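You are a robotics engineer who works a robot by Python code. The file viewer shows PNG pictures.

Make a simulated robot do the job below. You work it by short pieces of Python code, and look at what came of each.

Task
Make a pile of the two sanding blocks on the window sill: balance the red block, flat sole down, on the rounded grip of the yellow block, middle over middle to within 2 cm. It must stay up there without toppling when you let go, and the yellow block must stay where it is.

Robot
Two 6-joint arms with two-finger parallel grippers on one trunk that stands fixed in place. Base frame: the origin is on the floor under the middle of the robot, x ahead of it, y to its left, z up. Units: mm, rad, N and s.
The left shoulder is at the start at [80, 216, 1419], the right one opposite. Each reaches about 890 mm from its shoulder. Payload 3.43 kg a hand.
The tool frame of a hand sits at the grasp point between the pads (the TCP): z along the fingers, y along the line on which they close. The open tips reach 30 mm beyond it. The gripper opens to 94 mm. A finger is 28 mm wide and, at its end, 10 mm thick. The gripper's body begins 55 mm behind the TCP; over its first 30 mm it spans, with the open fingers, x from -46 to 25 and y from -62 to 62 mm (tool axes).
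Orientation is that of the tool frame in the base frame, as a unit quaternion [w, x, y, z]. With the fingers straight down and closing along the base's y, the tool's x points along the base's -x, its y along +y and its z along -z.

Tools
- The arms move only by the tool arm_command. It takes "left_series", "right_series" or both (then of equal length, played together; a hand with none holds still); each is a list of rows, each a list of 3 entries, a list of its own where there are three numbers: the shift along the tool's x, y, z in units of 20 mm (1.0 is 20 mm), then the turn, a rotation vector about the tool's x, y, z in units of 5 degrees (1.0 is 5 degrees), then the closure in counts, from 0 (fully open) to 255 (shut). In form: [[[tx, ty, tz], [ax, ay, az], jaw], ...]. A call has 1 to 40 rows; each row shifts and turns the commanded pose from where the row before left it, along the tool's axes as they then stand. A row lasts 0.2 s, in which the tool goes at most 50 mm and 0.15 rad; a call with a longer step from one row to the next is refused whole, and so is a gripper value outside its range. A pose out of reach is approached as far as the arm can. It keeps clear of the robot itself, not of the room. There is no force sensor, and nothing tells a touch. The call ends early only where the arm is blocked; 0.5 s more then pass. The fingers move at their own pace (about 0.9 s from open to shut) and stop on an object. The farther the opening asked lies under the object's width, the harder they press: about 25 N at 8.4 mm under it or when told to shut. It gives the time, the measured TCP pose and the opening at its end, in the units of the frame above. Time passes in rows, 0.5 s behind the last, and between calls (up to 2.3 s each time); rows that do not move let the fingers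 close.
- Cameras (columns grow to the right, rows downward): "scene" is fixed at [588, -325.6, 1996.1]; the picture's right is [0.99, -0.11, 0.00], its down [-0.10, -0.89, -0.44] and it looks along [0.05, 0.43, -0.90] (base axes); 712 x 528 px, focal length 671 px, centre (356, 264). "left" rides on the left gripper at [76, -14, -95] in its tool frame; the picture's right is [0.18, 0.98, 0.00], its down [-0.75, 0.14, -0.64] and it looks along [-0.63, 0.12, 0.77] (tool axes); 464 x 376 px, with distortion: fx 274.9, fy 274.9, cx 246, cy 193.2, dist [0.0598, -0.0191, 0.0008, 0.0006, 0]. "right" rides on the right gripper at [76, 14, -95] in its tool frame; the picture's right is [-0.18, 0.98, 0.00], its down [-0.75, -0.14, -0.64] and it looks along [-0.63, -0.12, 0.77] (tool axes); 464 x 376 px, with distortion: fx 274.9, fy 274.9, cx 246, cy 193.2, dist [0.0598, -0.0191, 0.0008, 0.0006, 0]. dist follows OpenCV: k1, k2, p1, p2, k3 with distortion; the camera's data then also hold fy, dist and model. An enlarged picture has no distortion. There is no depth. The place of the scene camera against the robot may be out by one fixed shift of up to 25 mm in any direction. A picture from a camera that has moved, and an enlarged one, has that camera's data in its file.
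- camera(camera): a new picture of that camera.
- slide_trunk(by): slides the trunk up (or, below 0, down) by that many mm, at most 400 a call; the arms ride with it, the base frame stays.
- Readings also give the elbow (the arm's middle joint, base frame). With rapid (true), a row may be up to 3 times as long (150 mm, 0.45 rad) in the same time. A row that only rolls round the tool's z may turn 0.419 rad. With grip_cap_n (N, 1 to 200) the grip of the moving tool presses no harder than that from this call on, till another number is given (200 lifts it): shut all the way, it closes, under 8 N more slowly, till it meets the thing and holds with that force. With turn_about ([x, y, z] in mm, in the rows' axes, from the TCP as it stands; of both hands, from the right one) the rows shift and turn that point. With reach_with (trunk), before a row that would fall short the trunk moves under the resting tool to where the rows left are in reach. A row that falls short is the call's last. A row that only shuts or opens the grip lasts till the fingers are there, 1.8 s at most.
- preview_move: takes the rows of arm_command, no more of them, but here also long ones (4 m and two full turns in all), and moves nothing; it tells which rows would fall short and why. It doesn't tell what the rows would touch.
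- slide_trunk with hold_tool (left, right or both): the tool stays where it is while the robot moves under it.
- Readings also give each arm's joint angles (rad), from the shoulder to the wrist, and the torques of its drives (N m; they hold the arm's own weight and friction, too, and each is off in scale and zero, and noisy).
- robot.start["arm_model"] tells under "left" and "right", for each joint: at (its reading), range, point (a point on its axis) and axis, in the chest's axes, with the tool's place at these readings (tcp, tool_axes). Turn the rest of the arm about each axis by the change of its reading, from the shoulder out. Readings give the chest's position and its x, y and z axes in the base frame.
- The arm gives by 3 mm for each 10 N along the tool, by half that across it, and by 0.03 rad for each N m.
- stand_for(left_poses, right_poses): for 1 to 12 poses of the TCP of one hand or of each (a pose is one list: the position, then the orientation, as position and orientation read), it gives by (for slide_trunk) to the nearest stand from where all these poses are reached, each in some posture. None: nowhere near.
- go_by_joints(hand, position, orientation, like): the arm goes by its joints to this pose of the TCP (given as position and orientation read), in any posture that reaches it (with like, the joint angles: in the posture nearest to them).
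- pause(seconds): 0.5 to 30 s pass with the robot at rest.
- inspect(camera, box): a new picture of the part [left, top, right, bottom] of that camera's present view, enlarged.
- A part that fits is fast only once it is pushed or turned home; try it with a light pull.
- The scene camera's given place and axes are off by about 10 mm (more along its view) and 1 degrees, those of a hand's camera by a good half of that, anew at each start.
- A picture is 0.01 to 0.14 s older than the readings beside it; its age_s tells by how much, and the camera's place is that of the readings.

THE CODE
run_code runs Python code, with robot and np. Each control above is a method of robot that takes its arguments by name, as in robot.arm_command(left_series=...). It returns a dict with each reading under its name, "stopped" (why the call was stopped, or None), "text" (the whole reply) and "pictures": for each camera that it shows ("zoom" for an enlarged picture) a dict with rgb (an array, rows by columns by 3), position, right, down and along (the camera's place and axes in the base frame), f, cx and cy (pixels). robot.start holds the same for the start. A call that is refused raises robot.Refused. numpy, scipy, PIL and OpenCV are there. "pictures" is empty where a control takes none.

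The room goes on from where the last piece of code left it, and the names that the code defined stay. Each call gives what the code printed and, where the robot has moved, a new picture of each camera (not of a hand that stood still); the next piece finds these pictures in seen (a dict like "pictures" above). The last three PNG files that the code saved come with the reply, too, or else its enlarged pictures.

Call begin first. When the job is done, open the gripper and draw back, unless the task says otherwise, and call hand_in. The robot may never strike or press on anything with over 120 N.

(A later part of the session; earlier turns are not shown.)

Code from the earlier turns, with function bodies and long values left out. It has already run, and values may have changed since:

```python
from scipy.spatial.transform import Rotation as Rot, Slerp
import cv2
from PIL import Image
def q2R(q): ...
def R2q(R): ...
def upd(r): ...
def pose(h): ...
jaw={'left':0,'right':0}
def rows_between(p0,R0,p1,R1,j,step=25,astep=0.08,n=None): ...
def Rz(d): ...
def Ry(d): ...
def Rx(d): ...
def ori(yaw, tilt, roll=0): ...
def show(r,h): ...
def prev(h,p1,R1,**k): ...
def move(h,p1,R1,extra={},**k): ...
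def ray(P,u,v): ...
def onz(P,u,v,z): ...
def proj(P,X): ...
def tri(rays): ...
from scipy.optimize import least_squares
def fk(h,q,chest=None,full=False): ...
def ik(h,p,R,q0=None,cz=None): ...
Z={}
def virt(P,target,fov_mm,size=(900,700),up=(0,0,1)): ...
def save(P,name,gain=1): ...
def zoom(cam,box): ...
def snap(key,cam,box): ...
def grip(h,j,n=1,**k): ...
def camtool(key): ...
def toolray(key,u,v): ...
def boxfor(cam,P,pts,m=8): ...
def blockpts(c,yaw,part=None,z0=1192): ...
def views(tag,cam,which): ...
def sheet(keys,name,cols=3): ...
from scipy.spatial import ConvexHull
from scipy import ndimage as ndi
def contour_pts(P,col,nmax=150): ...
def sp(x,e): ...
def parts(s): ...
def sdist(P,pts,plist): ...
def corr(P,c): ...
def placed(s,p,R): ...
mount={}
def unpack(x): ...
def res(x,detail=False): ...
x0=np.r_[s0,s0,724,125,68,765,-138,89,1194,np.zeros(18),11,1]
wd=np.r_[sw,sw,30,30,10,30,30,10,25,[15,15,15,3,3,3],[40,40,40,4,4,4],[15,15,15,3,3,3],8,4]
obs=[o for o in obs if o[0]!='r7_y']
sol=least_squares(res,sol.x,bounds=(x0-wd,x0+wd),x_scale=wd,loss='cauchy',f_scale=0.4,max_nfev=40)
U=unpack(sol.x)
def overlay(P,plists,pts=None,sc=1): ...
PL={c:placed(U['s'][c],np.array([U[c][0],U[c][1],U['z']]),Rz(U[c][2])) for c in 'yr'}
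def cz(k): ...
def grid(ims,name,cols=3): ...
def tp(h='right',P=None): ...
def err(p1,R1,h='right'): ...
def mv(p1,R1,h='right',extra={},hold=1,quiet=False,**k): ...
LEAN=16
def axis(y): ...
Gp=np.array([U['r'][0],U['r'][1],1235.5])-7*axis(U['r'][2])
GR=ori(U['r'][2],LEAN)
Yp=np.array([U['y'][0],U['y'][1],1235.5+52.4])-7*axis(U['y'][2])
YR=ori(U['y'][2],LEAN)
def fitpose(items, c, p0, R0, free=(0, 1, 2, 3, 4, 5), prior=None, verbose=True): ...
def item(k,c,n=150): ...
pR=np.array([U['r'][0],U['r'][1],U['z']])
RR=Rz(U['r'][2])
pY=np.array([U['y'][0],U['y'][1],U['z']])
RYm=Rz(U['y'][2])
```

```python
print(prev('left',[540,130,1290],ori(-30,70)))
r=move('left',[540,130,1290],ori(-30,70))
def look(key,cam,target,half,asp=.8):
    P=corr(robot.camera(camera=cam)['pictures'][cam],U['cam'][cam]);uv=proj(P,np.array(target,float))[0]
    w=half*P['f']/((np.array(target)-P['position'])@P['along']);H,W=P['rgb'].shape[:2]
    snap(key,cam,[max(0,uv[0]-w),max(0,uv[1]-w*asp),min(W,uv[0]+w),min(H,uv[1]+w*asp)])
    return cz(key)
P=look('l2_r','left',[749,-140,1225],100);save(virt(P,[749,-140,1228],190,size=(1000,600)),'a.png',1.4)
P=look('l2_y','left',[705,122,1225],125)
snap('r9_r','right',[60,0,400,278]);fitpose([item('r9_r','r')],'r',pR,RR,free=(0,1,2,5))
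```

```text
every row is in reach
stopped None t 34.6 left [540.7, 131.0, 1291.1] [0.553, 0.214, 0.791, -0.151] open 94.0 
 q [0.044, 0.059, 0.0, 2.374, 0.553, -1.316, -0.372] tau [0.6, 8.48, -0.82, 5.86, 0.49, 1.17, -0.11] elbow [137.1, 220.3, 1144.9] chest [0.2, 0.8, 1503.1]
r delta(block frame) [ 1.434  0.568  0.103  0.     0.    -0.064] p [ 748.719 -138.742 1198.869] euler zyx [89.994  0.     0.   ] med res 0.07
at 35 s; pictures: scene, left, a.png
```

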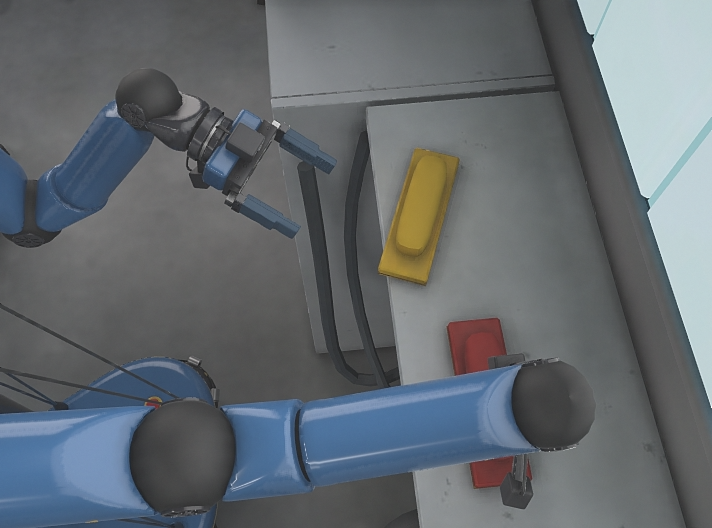

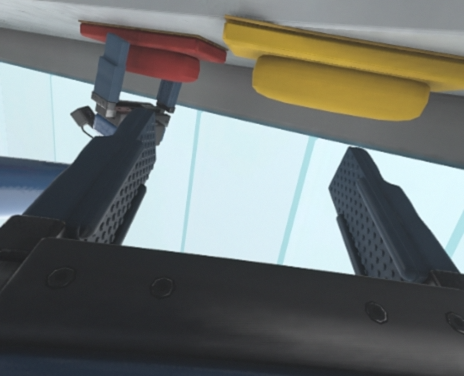

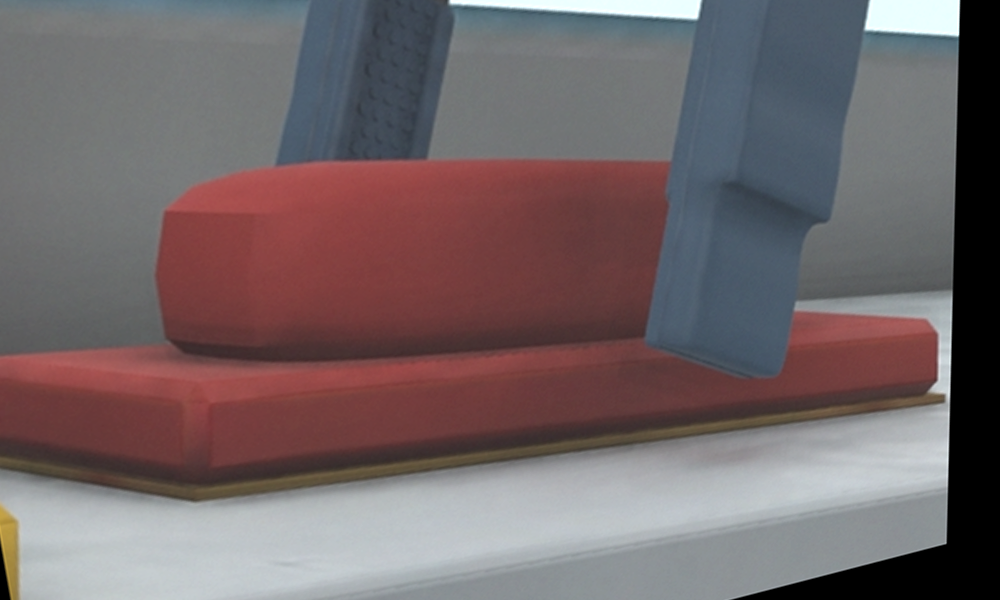

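```python
Gp2=Gp+[0,0.5,-0.3]
r=mv(Gp2,GR,step=4)
P=look('l3_r','left',[749,-140,1225],100);save(virt(P,[749,-140,1228],190,size=(1000,600)),'a.png',1.4)
snap('r10_r','right',[60,0,400,278]);pr,Rr=fitpose([item('r10_r','r')],'r',pR,RR,free=(0,1,2,5))
p,R=tp(P=Z['r10_r']);print('block in tool',R.T@(pr-p),Rot.from_matrix(R.T@Rr).as_euler('ZYX',degrees=True))
```

```text
stopped None t 35.7 right [749.4, -148.5, 1234.7] [-0.101, 0.701, -0.699, -0.097] open 93.9 
 q [-0.017, 1.18, 0.0, 0.607, 0.288, -1.772, -1.497] tau [0.75, 20.6, 0.09, 6.45, 0.25, 0.18, -0.05] elbow [430.4, -208.6, 1397.9] chest [0.3, 0.6, 1503.1]
  err [-0.653  1.185 -0.27 ] [-0.096  0.244 -0.18 ]
r delta(block frame) [-0.206 -0.189 -0.19   0.     0.     0.008] p [ 749.477 -140.381 1198.576] euler zyx [90.067  0.     0.   ] med res 0.09
block in tool [ 3.041  0.598 37.519] [-179.821  -16.097 -179.805]
at 36 s; pictures: scene, right, a.png
```

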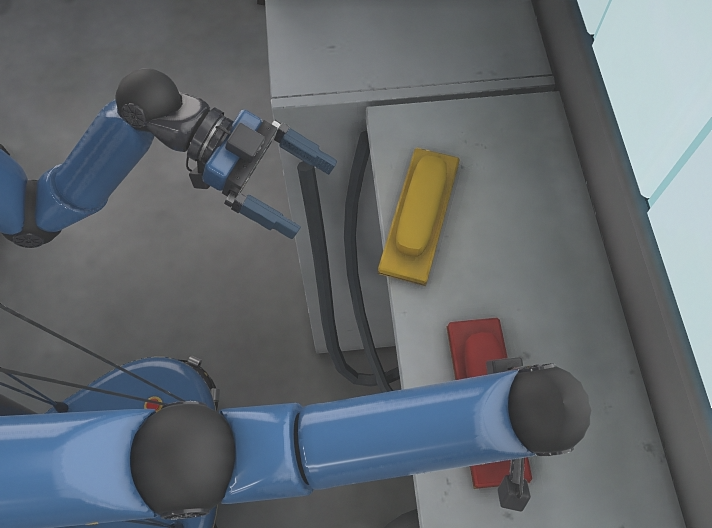

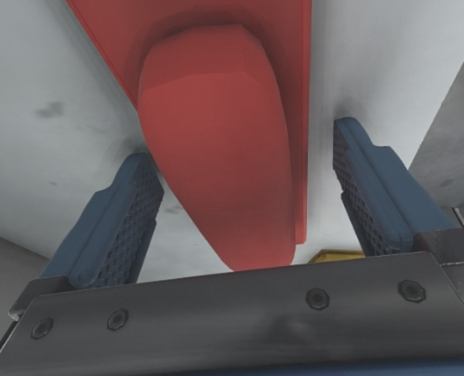

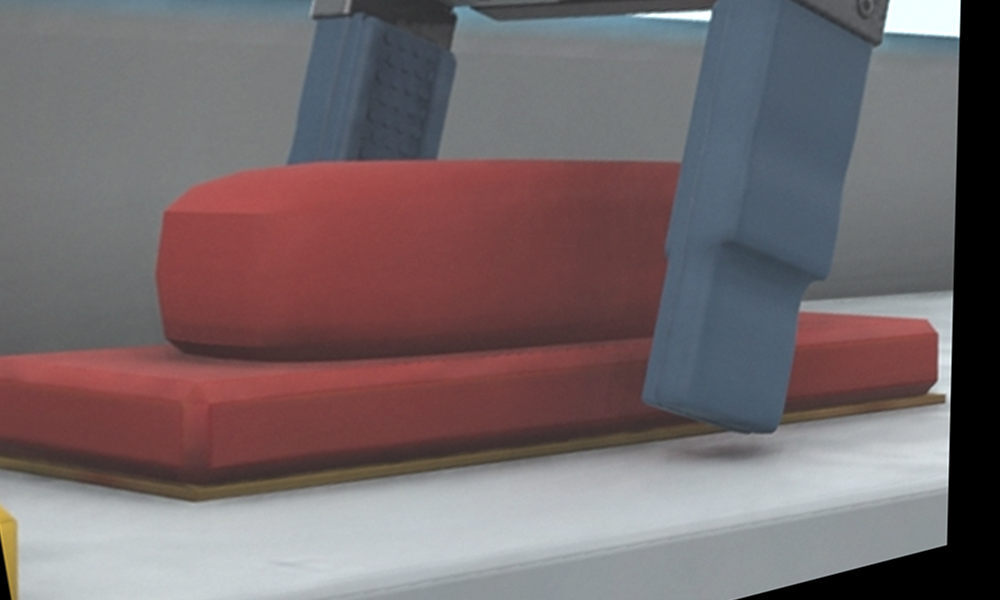

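```python
rows=[[[0,0,0],[0,0,0],j] for j in (30,55,65,72,78,85,92,100,100,100)];jaw['right']=100
r=upd(robot.arm_command(right_series=rows));show(r,'right')
def inhand(key,p0,R0,**k):
    snap(key,'right',[60,0,400,278]);pr,Rr=fitpose([item(key,'r',250)],'r',p0,R0,**k)
    p,R=tp(P=Z[key]);print('block in tool',R.T@(pr-p),Rot.from_matrix(R.T@Rr).as_euler('ZYX',degrees=True));return R.T@(pr-p),R.T@Rr
H0=inhand('r11_r',pR,RR)
H0b=inhand('r11_r',pR,RR,free=(0,1,2,5))
P=look('l4_r','left',[749,-140,1225],100);save(virt(P,[749,-140,1228],190,size=(1000,600)),'a.png',1.4)
```

```text
stopped None t 38.4 right [749.4, -148.4, 1234.6] [-0.101, 0.701, -0.699, -0.098] open 65.7 
 q [-0.017, 1.185, 0.0, 0.595, 0.288, -1.766, -1.497] tau [0.78, 20.49, 0.18, 5.93, 0.17, 0.34, -0.04] elbow [427.7, -211.0, 1403.3] chest [0.6, 1.5, 1503.5]
r delta(block frame) [-1.178 -0.903 -0.098 -0.512 -0.057 -0.056] p [ 750.192 -141.351 1198.668] euler zyx [90.003 -0.058 -0.512] med res 0.05
block in tool [ 4.013 -0.179 37.018] [-179.757  -16.039  179.573]
r delta(block frame) [-0.301 -0.759 -0.153  0.     0.     0.036] p [ 750.048 -140.474 1198.613] euler zyx [90.095  0.     0.   ] med res 0.10
block in tool [ 3.185 -0.038 37.313] [-179.853  -16.097 -179.888]
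at 38 s; pictures: scene, right, a.png
```

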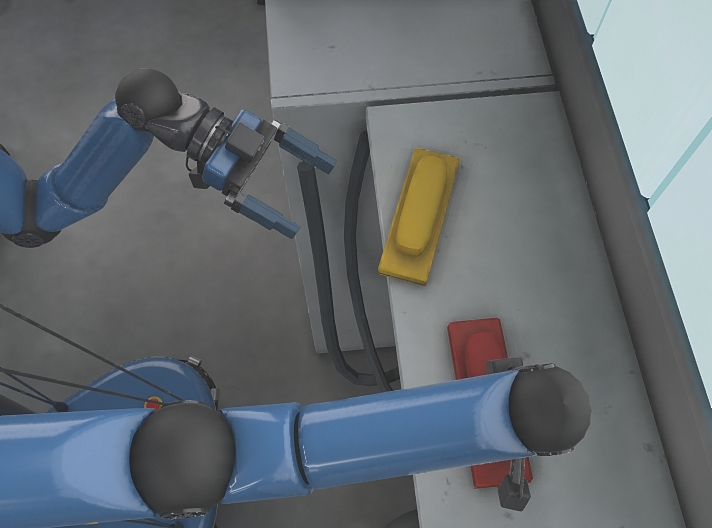

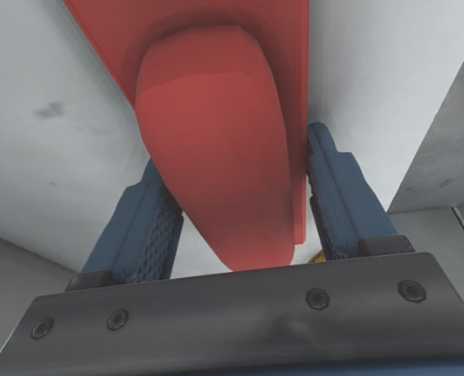

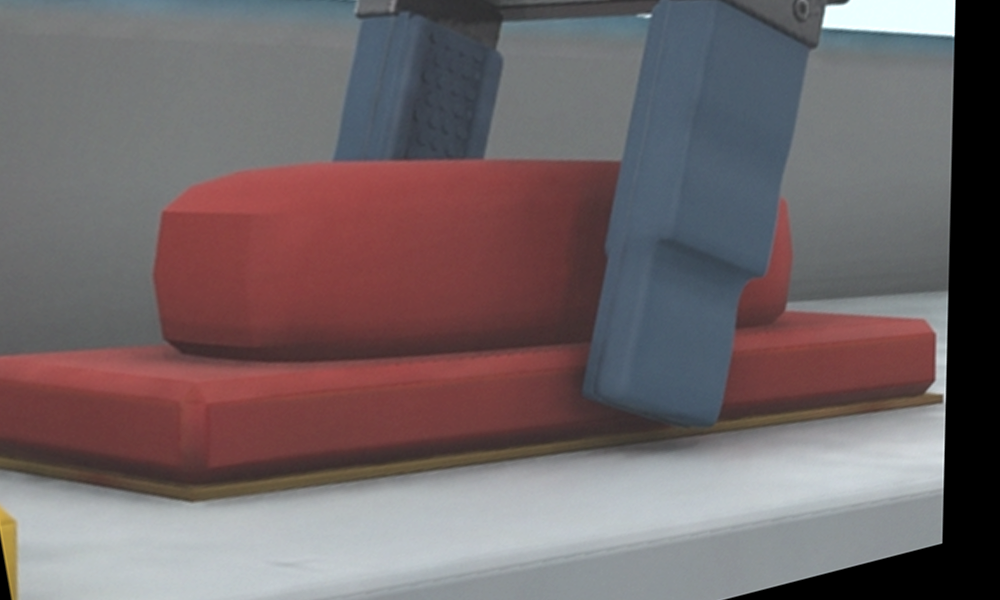

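```python
def held(H): 
    p,R=tp();return p+R@H[0],R@H[1]
r=mv(Gp2+[0,0,8],GR,step=3)
H1=inhand('r12_r',*held(H0))
r=mv(Gp2+[-3,0,75],GR,step=8)
H1=inhand('r13_r',*held(H0))
```

```text
stopped None t 40.1 right [747.2, -146.2, 1241.9] [0.1, -0.698, 0.703, 0.098] open 65.7 
 q [-0.019, 1.175, 0.0, 0.641, 0.288, -1.798, -1.477] tau [0.21, 22.54, 0.12, 7.02, 0.6, 0.24, -0.05] elbow [428.6, -209.8, 1400.0] chest [0.9, 0.2, 1503.9]
  err [ 1.681 -0.828  0.827] [-0.001  0.118  0.467]
r delta(block frame) [ 0.076  0.007  0.007  0.025 -0.009  0.012] p [ 747.908 -139.426 1205.691] euler zyx [89.369  0.028 -0.453] med res 0.04
block in tool [ 3.938 -0.173 37.032] [-179.769  -16.03   179.601]
stopped None t 42.2 right [746.7, -145.9, 1311.3] [-0.1, 0.701, -0.699, -0.099] open 65.7 
 q [-0.019, 1.258, 0.0, 0.686, 0.298, -1.92, -1.447] tau [0.59, 21.53, -0.16, 7.13, 0.45, 0.18, -0.08] elbow [438.2, -204.6, 1424.5] chest [0.8, 0.3, 1503.9]
  err [-1.137 -1.377 -1.192] [0.051 0.157 0.046]
r delta(block frame) [-0.072 -0.063 -0.131  0.041  0.102 -0.047] p [ 747.775 -139.057 1274.567] euler zyx [89.731  0.191 -0.476] med res 0.06
block in tool [ 4.118 -0.243 37.123] [-179.707  -16.14   179.6  ]
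at 42 s; pictures: scene, right, 102_zoom.png, 107_zoom.png
```

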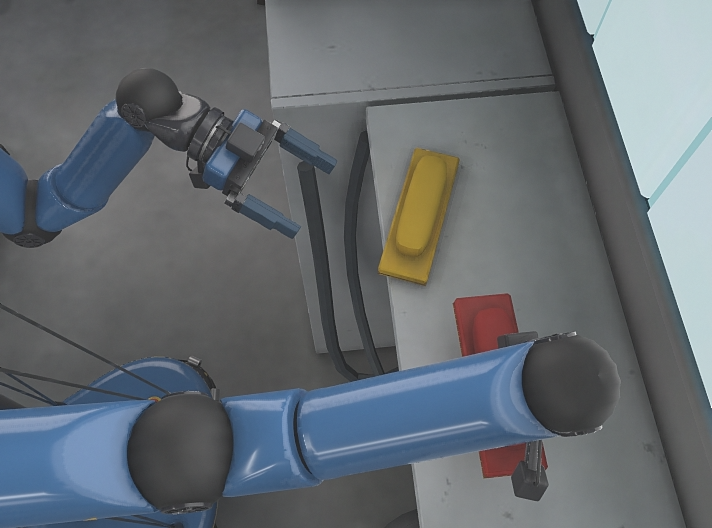

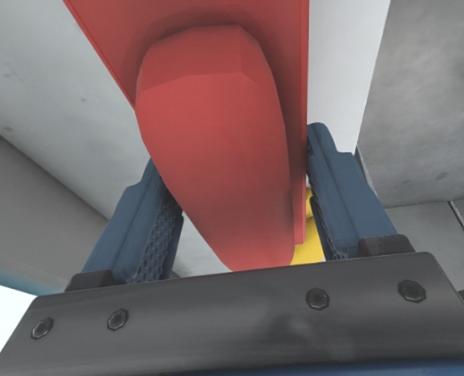

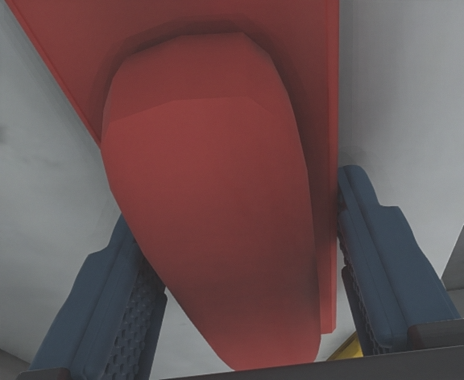

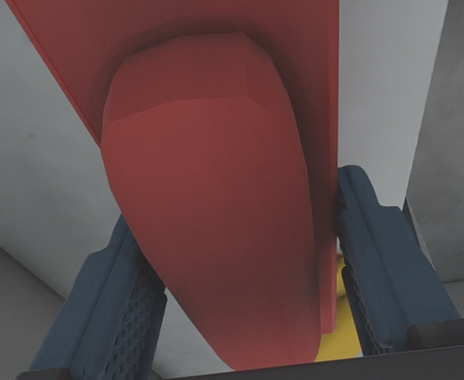

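```python
H=H0b
def toolfor(pb,Rb):
    R=Rb@H[1].T;return pb-R@H[0],R
TOP=52.4
p1,R1_=toolfor(pY+[0,0,TOP+22],RYm);print(p1,prev('right',p1,R1_))
r=mv(p1,R1_,step=12,astep=.03)
P=look('l5','left',[705,122,1255],135);save(virt(P,[705,122,1255],260,size=(1000,700)),'a.png',1.4)
snap('s5','scene',[350,200,469,288]);save(Z['s5'],'b.png',1.3)
```

```text
[ 702.633  115.266 1309.899] every row is in reach
stopped None t 47.4 right [699.5, 112.7, 1309.0] [0.113, -0.557, 0.819, 0.078] open 65.7 
 q [-0.433, 1.223, 0.0, 0.754, 0.197, -1.773, -0.703] tau [1.03, 21.51, -0.02, 7.31, 0.39, 0.39, -0.13] elbow [399.4, -68.6, 1417.5] chest [0.9, 0.6, 1503.9]
  err [2.258 2.043 1.359] [ 0.091 -0.53  -0.583]
at 47 s; pictures: scene, right, a.png, b.png
```

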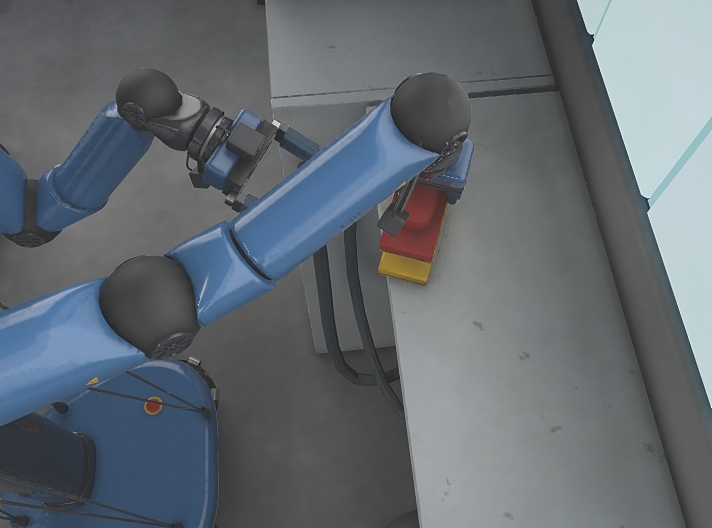

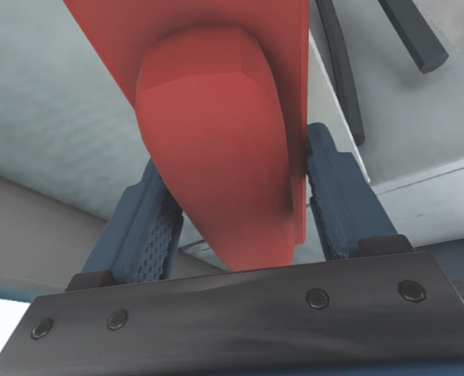

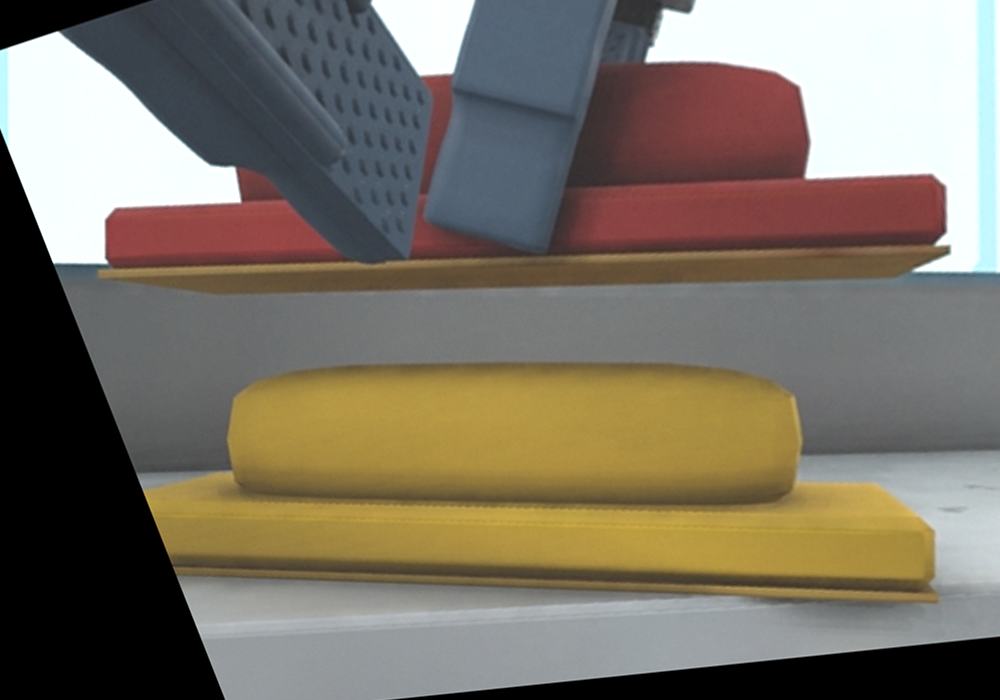

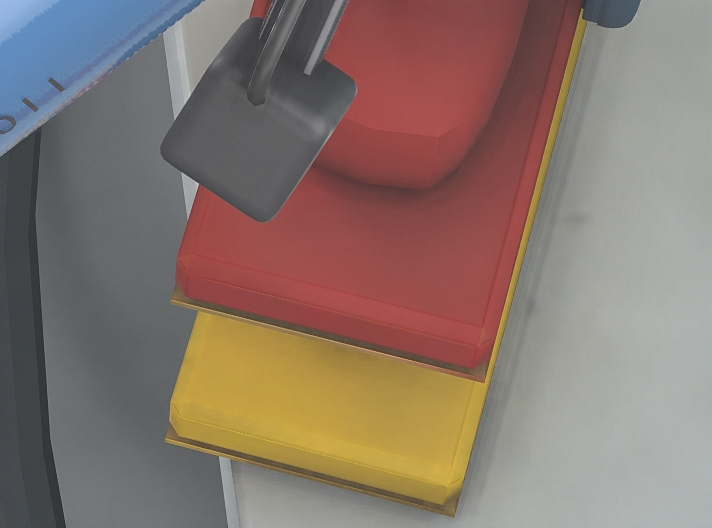

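```python
r=move('left',[535,150,1300],ori(-18,80))
def cpts(P,mode,nmax=200):
    im=cv2.GaussianBlur(P['rgb'].astype(np.float32),(0,0),0.8)
    R_,G_,B_=im[...,0],im[...,1],im[...,2]
    fg=(R_-B_)/(R_+B_+10)>0.14; gr=(G_-B_)/np.maximum(R_-B_,1)
    m=fg if mode=='all' else fg&(gr<0.25)
    m=ndi.binary_closing(np.pad(m,4,mode='edge'),iterations=1)[4:-4,4:-4]
    finger=ndi.binary_opening(((B_-R_)/(R_+B_+10)>0.12)&(R_<130),iterations=2)
    df=ndi.distance_transform_edt(~finger) if finger.any() else np.full(m.shape,99.)
    cs,_=cv2.findContours(m.astype(np.uint8),cv2.RETR_LIST,cv2.CHAIN_APPROX_NONE)
    c=np.vstack([c[:,0,:] for c in cs if len(c)>80]).astype(float);Hh,W=m.shape
    sm=cv2.GaussianBlur(m.astype(np.float32),(0,0),1.5);gy,gx=np.gradient(sm);pts=[]
    for u,v in c[::2]:
        ui,vi=int(u),int(v)
        if ui<6 or vi<6 or ui>W-7 or vi>Hh-7 or df[vi,ui]<6: continue
        nrm=-np.array([gx[vi,ui],gy[vi,ui]]);l=np.linalg.norm(nrm)
        if l<1e-3: continue
        nrm/=l;t=np.arange(-3,3.01,.25)
        pr=np.stack([ndi.map_coordinates(im[...,ch],[v+t*nrm[1],u+t*nrm[0]],order=1,mode='nearest') for ch in range(3)],1)
        g=np.linalg.norm(np.gradient(pr,axis=0),axis=1)*np.exp(-(t-.5)**2/10)
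        j=np.argmax(g);w=np.clip(g-g[j]*.6,0,None)*(abs(t-t[j])<1.6)
        if w.sum()>0: tt=(w*t).sum()/w.sum();pts.append([u+tt*nrm[0],v+tt*nrm[1]])
    pts=np.array(pts)
    return pts[np.linspace(0,len(pts)-1,min(nmax,len(pts))).astype(int)]
plY=placed(U['s']['y'],pY,RYm)
def relfit(keys,pr0,Rr0,name='c.png'):
    data=[(cz(k),cpts(Z[k],'all',300),cpts(Z[k],'red',150),Z[k]['cam']) for k in keys]
    cams=sorted(set(d[3] for d in data if d[3]!='scene'))
    def mk(x):
        return pr0+RYm@x[:3],Rr0@Rot.from_rotvec(np.radians(x[3:6])).as_matrix(),{c:x[6+6*i:12+6*i] for i,c in enumerate(cams)}
    def f(x):
        p,R,cc=mk(x);pl=placed(U['s']['r'],p,R);o=[]
        for P,a,b,cam in data:
            if cam in cc: P=corr(P,cc[cam])
            sc=np.linalg.norm(P['position']-p)/P['f']
            o+=[sdist(P,a,pl+plY)*sc,sdist(P,b,pl[1:])*sc]
        o.append(x[:6]/np.array([5,5,5,2,2,2])*.3)
        for c in cc.values(): o.append(c/np.array([4,4,4,.7,.7,.7])*.3)
        return np.concatenate(o)
    s=least_squares(f,np.zeros(6+6*len(cams)),loss='soft_l1',f_scale=.7)
    s=least_squares(f,s.x,loss='cauchy',f_scale=.3)
    p,R,cc=mk(s.x)
    rel=RYm.T@(p-pY)-[0,0,TOP]
    print('red rel. yellow crown [along,across,gap]',rel,'yaw/pitch/roll',Rot.from_matrix(RYm.T@R).as_euler('ZYX',degrees=True),'med %.2f'%np.median(abs(s.fun)),cc)
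    pl=placed(U['s']['r'],p,R)
    ims=[overlay(corr(P,cc[cam]) if cam in cc else P,[(pl,(0,255,255)),(plY,(0,255,0))]) for P,a,b,cam in data]
    Image.fromarray(np.hstack([cv2.resize(i,(int(i.shape[1]*600/i.shape[0]),600),interpolation=cv2.INTER_CUBIC) for i in ims])).save(name)
    return p,R
P=look('l6','left',[705,122,1250],125);save(virt(P,[705,122,1255],260,size=(1000,700)),'a.png',1.4)
snap('s6','scene',[350,200,469,288])
ph,Rh=held(H);print('by arm',RYm.T@(ph-pY)-[0,0,TOP],Rot.from_matrix(RYm.T@Rh).as_euler('ZYX',degrees=True))
pv,Rv=relfit(['l6','s6'],ph,Rh)
```

```text
stopped None t 48.5 left [531.8, 151.1, 1299.5] [0.635, 0.121, 0.757, -0.101] open 94.0 
 q [-0.007, -0.08, 0.0, 2.426, 0.365, -0.99, -0.264] tau [1.27, 6.29, -0.72, 6.59, 0.41, 1.22, -0.1] elbow [86.6, 217.4, 1139.8] chest [0.6, 0.5, 1503.9]
by arm [-2.943  1.82  20.923] [0.6   0.272 0.466]
red rel. yellow crown [along,across,gap] [-2.94   1.083 22.456] yaw/pitch/roll [ 0.674  0.335 -0.122] med 0.15 {'left': array([-0.598,  3.12 , -1.626,  0.423,  0.286,  0.229])}
at 49 s; pictures: scene, left, a.png, c.png
```

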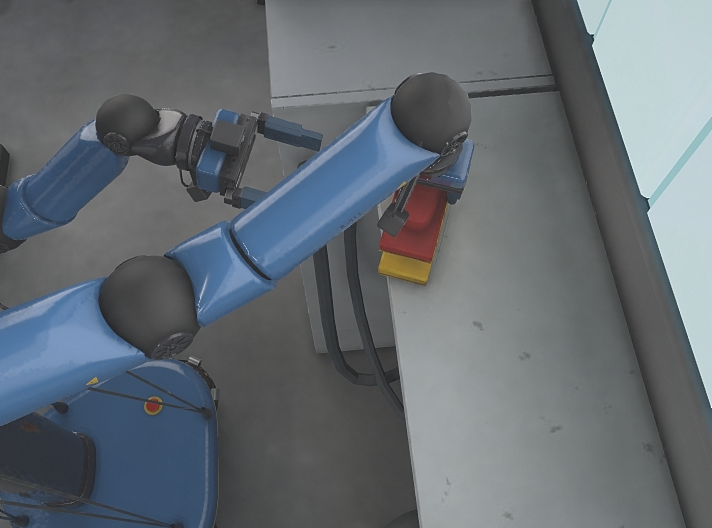

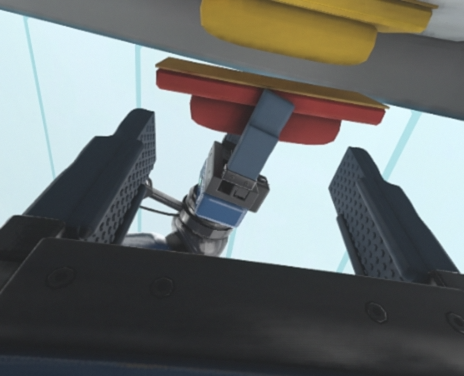

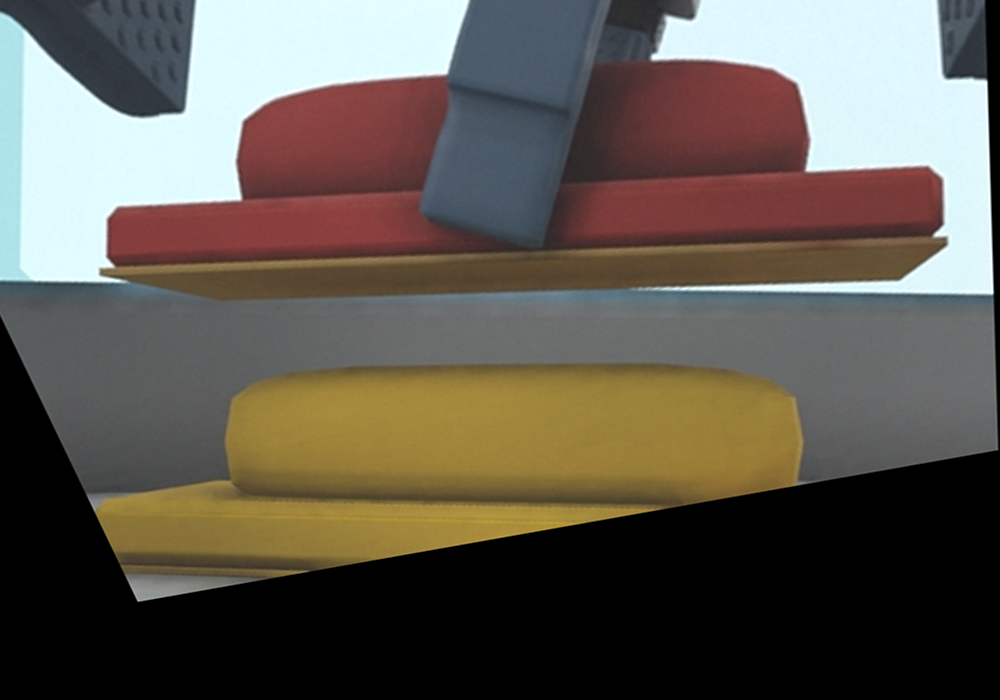

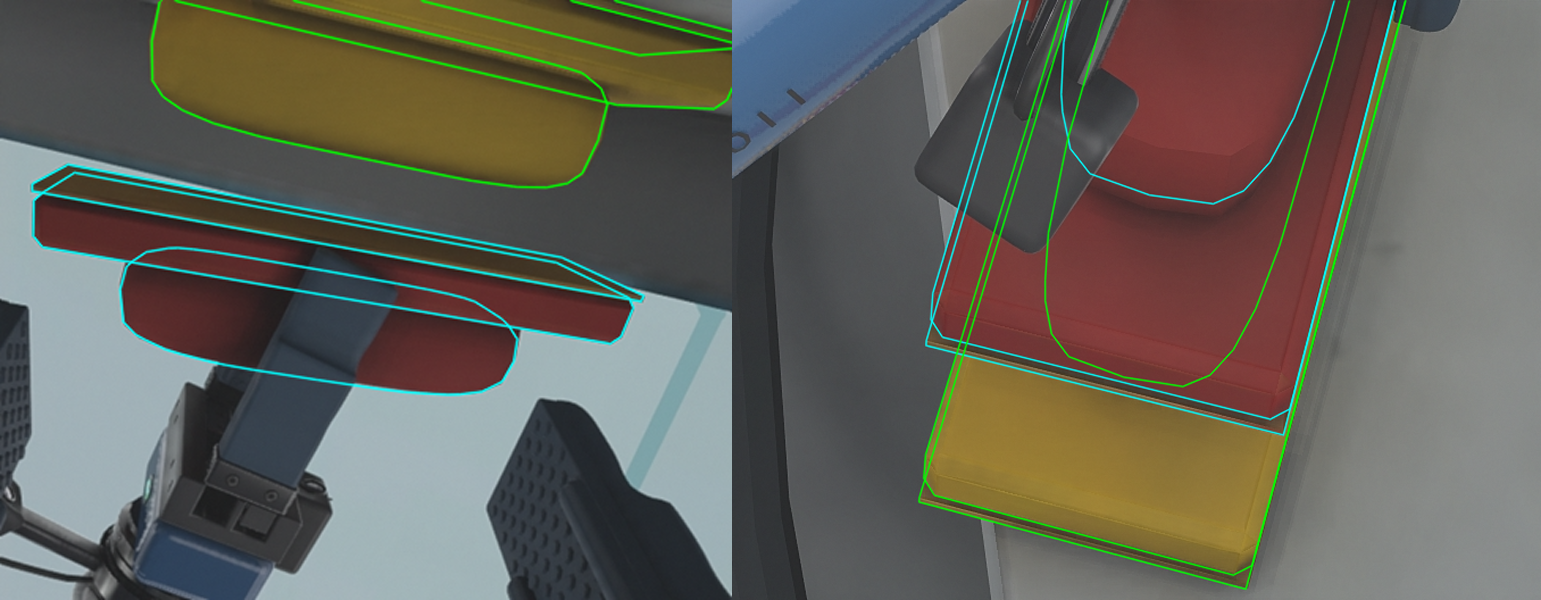

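```python
r=move('left',[530,150,1299],ori(-18,73))
def shiftblock(dp,Rerr=None,n=4,hold=1):
    # shift held block by dp (base frame), turning about its sole centre
    p,R=tp();pb=p+R@H[0]
    R2=R if Rerr is None else Rerr@R
    p2=pb+dp-R2@H[0]
    rows=rows_between(p,R,p2,R2,jaw['right'],n=n)+[[[0,0,0],[0,0,0],jaw['right']]]*hold
    r=upd(robot.arm_command(right_series=rows));show(r,'right')
def measure(tag):
    P=look('l'+tag,'left',[705,122,1245],125);snap('s'+tag,'scene',[350,200,469,288])
    ph,Rh=held(H);print('by arm',RYm.T@(ph-pY)-[0,0,TOP],Rot.from_matrix(RYm.T@Rh).as_euler('ZYX',degrees=True))
    out=relfit(['l'+tag,'s'+tag],ph,Rh)
    P=look('lg'+tag,'left',[705,122,1251],50);save(virt(P,[705,122,1253],100,size=(1000,500)),'a.png',1.5)
    return out
shiftblock(pY+[0,0,TOP+5.5]-pv,Rot.from_rotvec(Rot.from_matrix(RYm@Rv.T).as_rotvec()*.8).as_matrix(),n=7)
pv,Rv=measure('7')
```

```text
stopped None t 49.9 left [530.2, 149.2, 1300.1] [0.59, 0.123, 0.793, -0.09] open 94.0 
 q [-0.03, -0.021, 0.0, 2.459, 0.286, -1.183, -0.195] tau [0.54, 6.88, -0.81, 6.27, 0.25, 1.07, -0.05] elbow [110.0, 215.0, 1142.2] chest [1.0, 0.4, 1503.9]
stopped None t 52.3 right [703.3, 116.2, 1293.4] [0.116, -0.552, 0.822, 0.078] open 65.7 
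 q [-0.433, 1.213, 0.0, 0.726, 0.194, -1.726, -0.698] tau [0.91, 22.13, -0.26, 7.39, 0.34, 0.53, -0.04] elbow [401.1, -69.0, 1409.4] chest [0.9, 0.5, 1503.9]
by arm [ 0.674 -1.21   5.371] [-0.175  0.059  0.254]
red rel. yellow crown [along,across,gap] [ 0.131 -1.759  6.208] yaw/pitch/roll [-0.136  0.016 -0.201] med 0.13 {'left': array([ 2.155,  3.57 , -2.675,  0.305, -0.194,  0.042])}
at 52 s; pictures: scene, right, left, c.png, a.png
```

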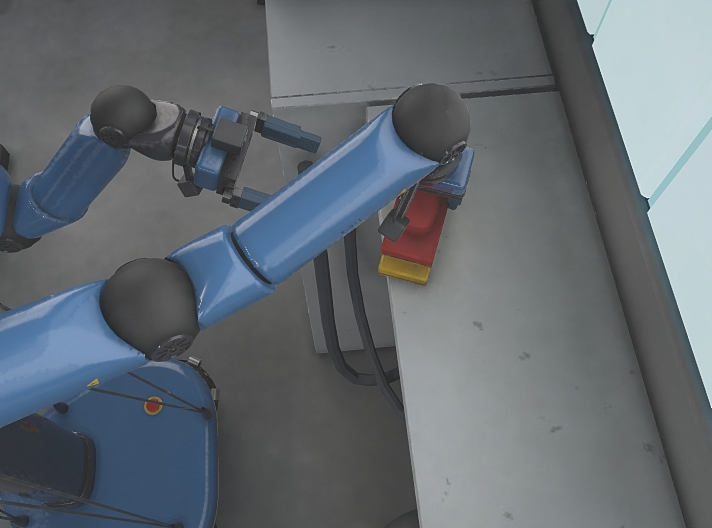

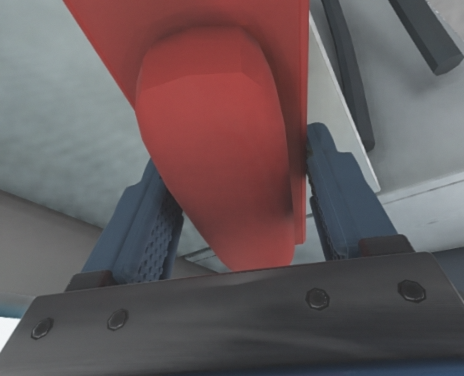

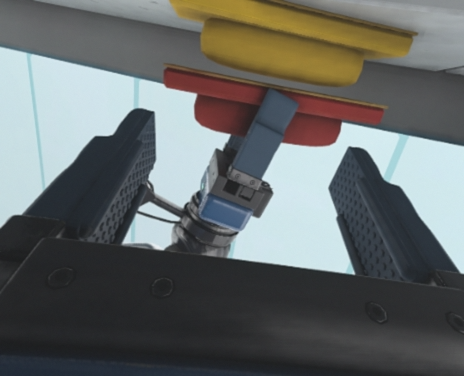

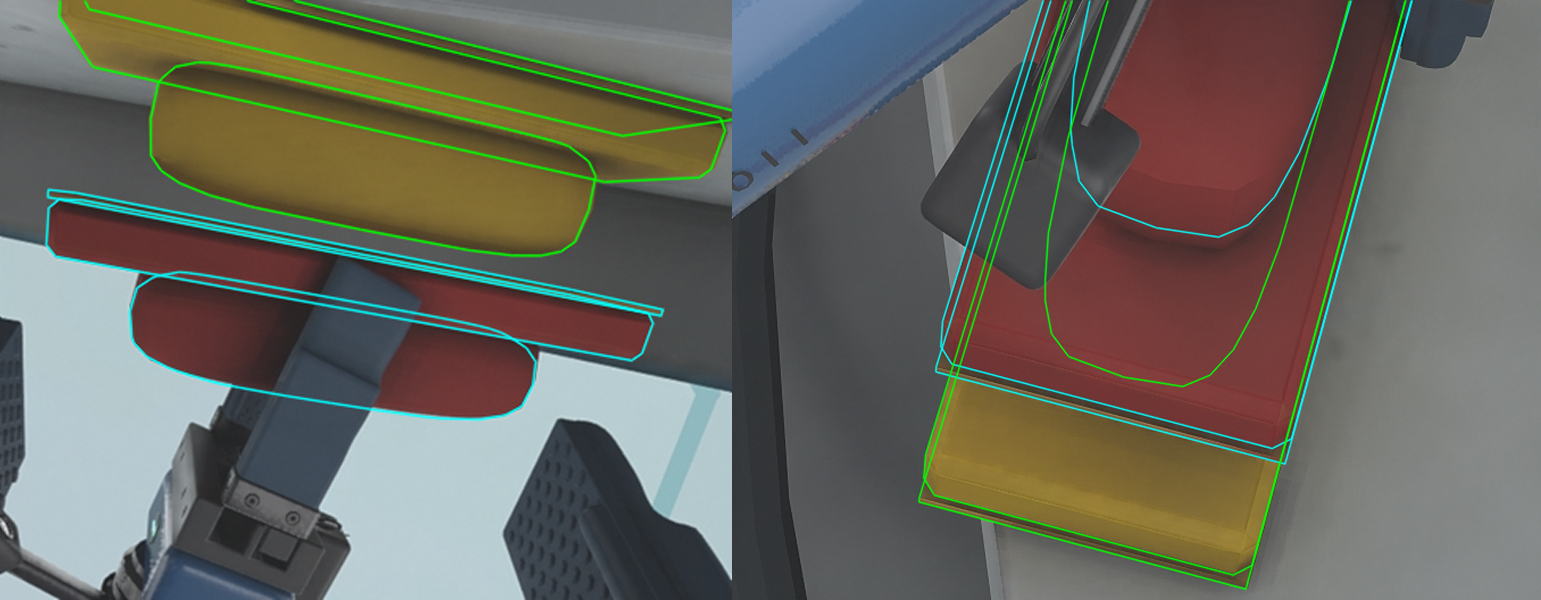

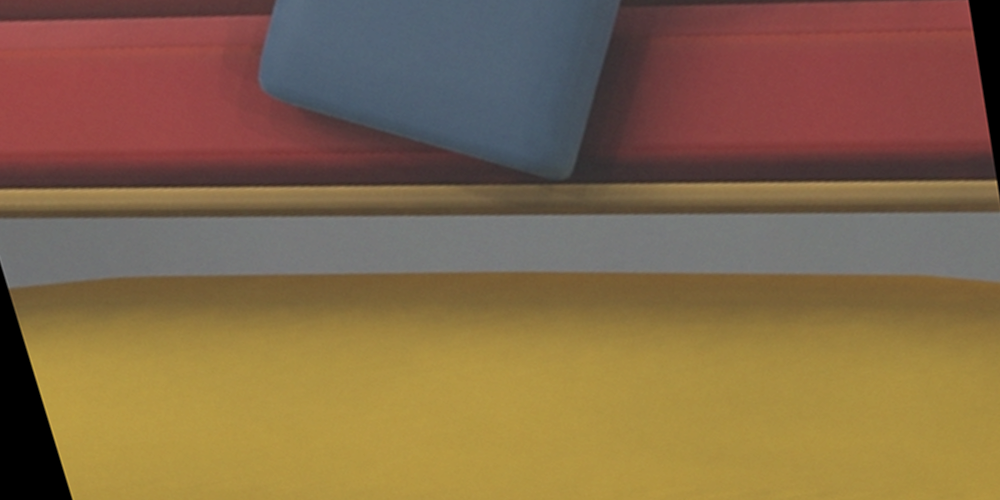

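```python
shiftblock(RYm@np.array([-0.2,1.3,-4.5]),n=4)
pv,Rv=measure('8')
```

```text
stopped None t 53.5 right [701.0, 115.8, 1288.6] [0.117, -0.552, 0.822, 0.079] open 65.7 
 q [-0.435, 1.197, 0.0, 0.744, 0.194, -1.73, -0.698] tau [0.8, 21.83, 0.06, 7.2, 0.28, 0.44, -0.01] elbow [395.3, -66.7, 1407.7] chest [0.9, 0.5, 1503.9]
by arm [0.019 0.967 0.38 ] [-0.186 -0.099  0.192]
red rel. yellow crown [along,across,gap] [-0.723 -0.396  1.946] yaw/pitch/roll [-0.187  0.014 -0.257] med 0.18 {'left': array([ 1.059,  3.761, -2.311,  0.361, -0.014,  0.129])}
at 54 s; pictures: scene, right, c.png, a.png
```

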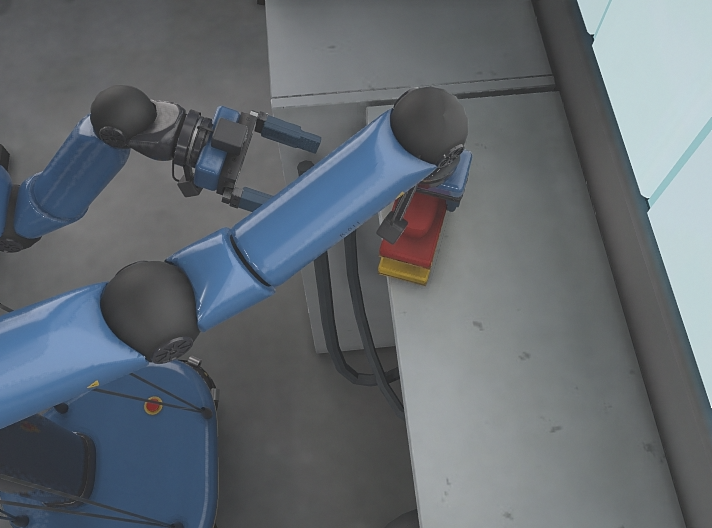

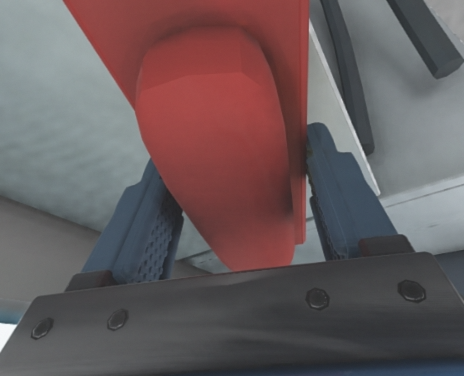

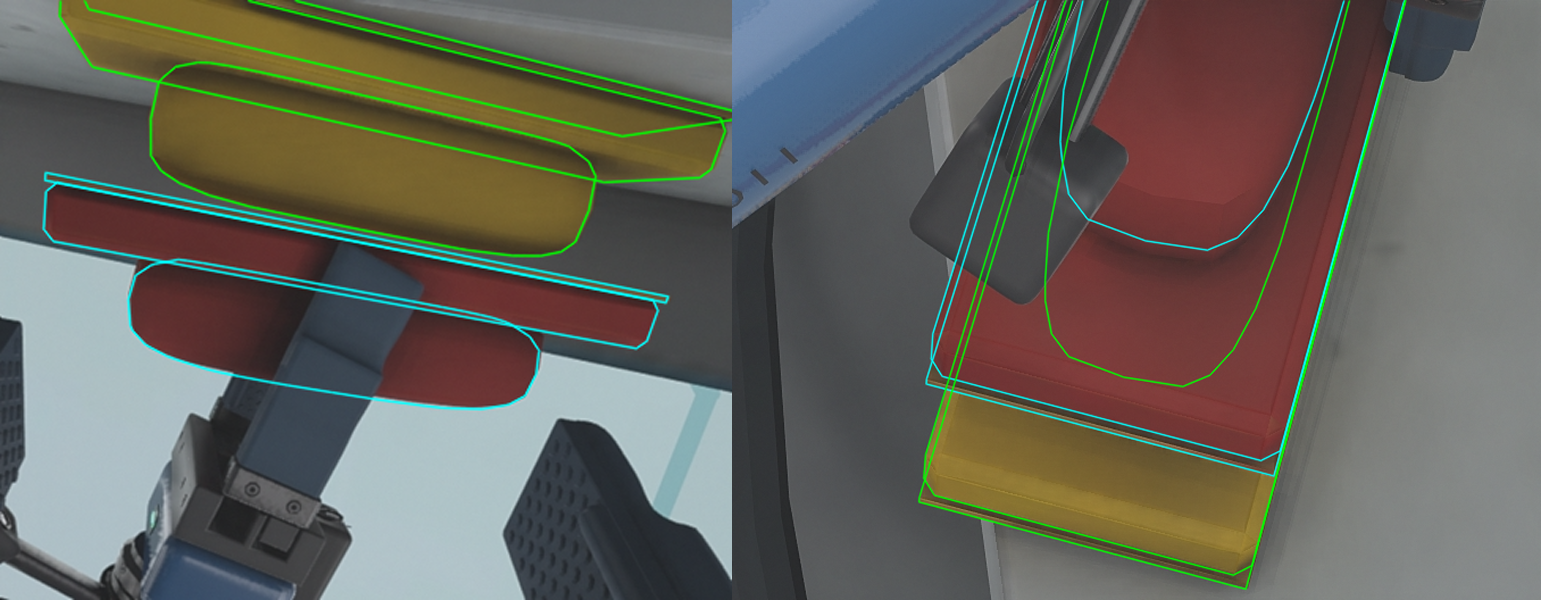

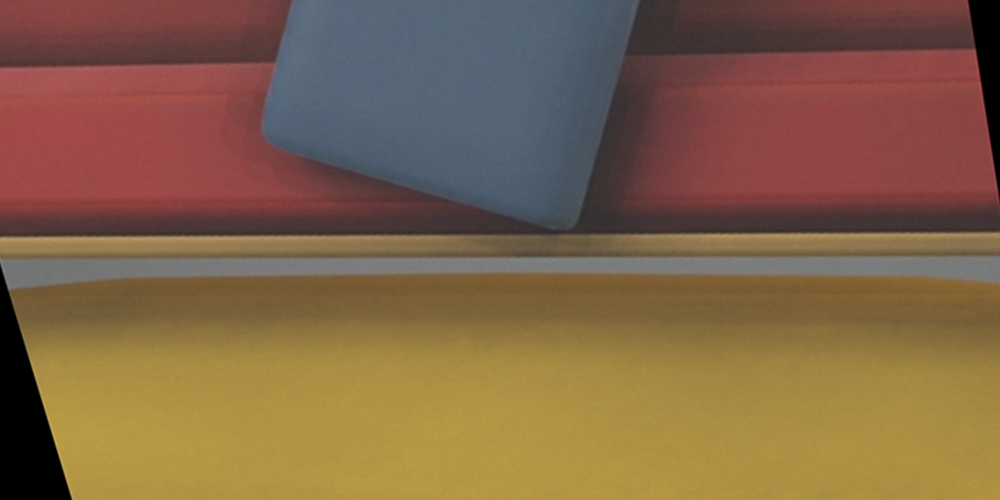

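```python
shiftblock(RYm@np.array([0.3,0,-2.0]),n=4,hold=2)
pv,Rv=measure('9')
```

```text
stopped None t 54.8 right [701.4, 115.9, 1286.6] [0.116, -0.552, 0.822, 0.078] open 65.7 
 q [-0.435, 1.197, 0.0, 0.737, 0.194, -1.723, -0.698] tau [0.76, 21.97, -0.26, 7.73, 0.22, 0.5, -0.05] elbow [395.3, -66.7, 1407.7] chest [0.9, 0.5, 1503.9]
by arm [ 0.881  1.122 -0.343] [-0.111 -0.102  0.307]
red rel. yellow crown [along,across,gap] [-0.017 -0.488 -0.373] yaw/pitch/roll [-0.215  0.023  0.085] med 0.19 {'left': array([ 0.23 ,  2.606, -1.899,  0.217,  0.157,  0.184])}
at 55 s; pictures: scene, c.png, a.png
```

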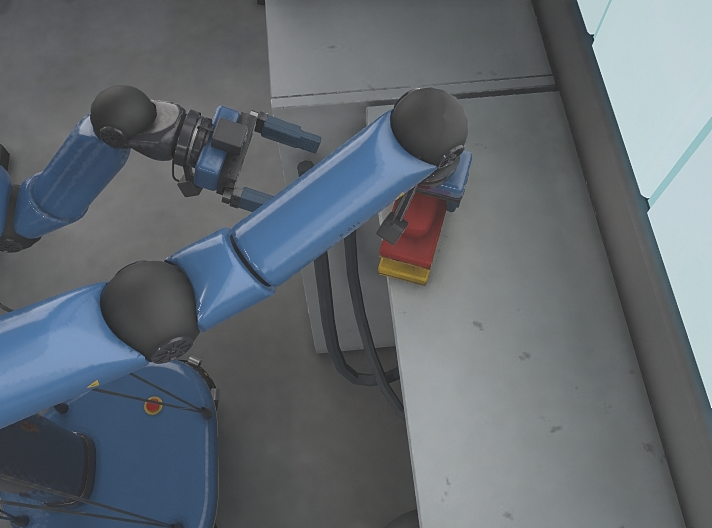

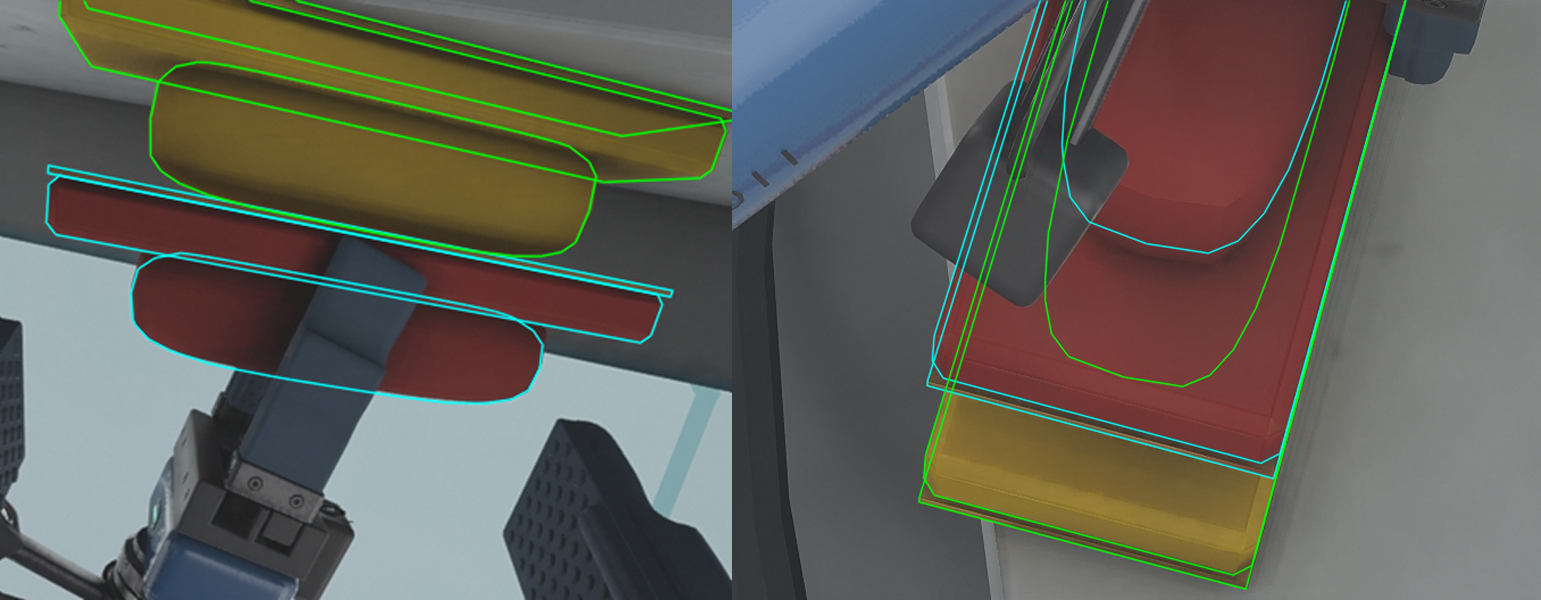

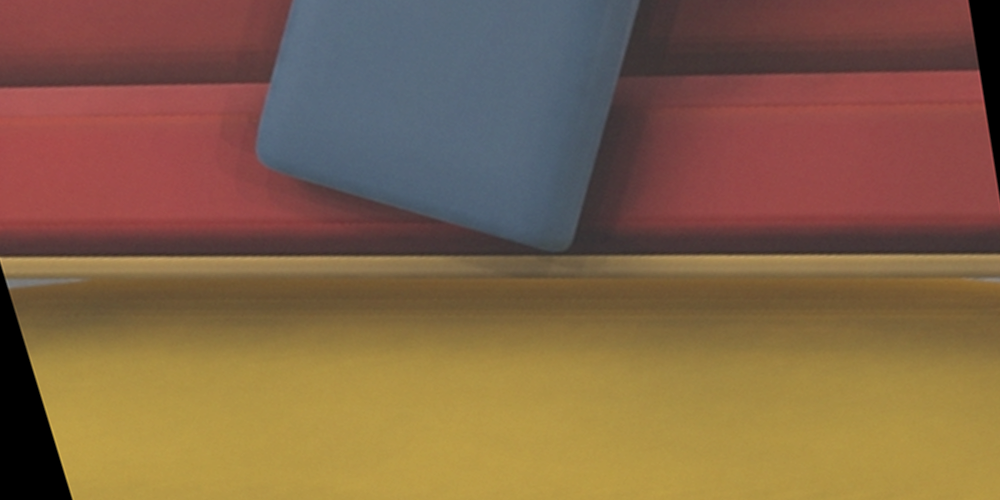

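```python
shiftblock(np.array([0,0,-1.0]),n=3,hold=2)
pv,Rv=measure('10')
```

```text
stopped None t 55.9 right [701.3, 115.9, 1286.4] [0.117, -0.552, 0.822, 0.077] open 65.7 
 q [-0.435, 1.196, 0.0, 0.74, 0.192, -1.723, -0.698] tau [0.57, 20.01, 0.06, 6.7, 0.54, 0.21, -0.03] elbow [397.6, -66.8, 1405.8] chest [0.7, 0.3, 1503.9]
by arm [ 0.832  1.037 -0.579] [-0.11  -0.116  0.16 ]
red rel. yellow crown [along,across,gap] [ 0.042 -0.525 -0.69 ] yaw/pitch/roll [-0.263 -0.06   0.013] med 0.18 {'left': array([-0.253,  1.652, -1.874,  0.045,  0.237,  0.265])}
at 56 s; pictures: scene, c.png, a.png
```

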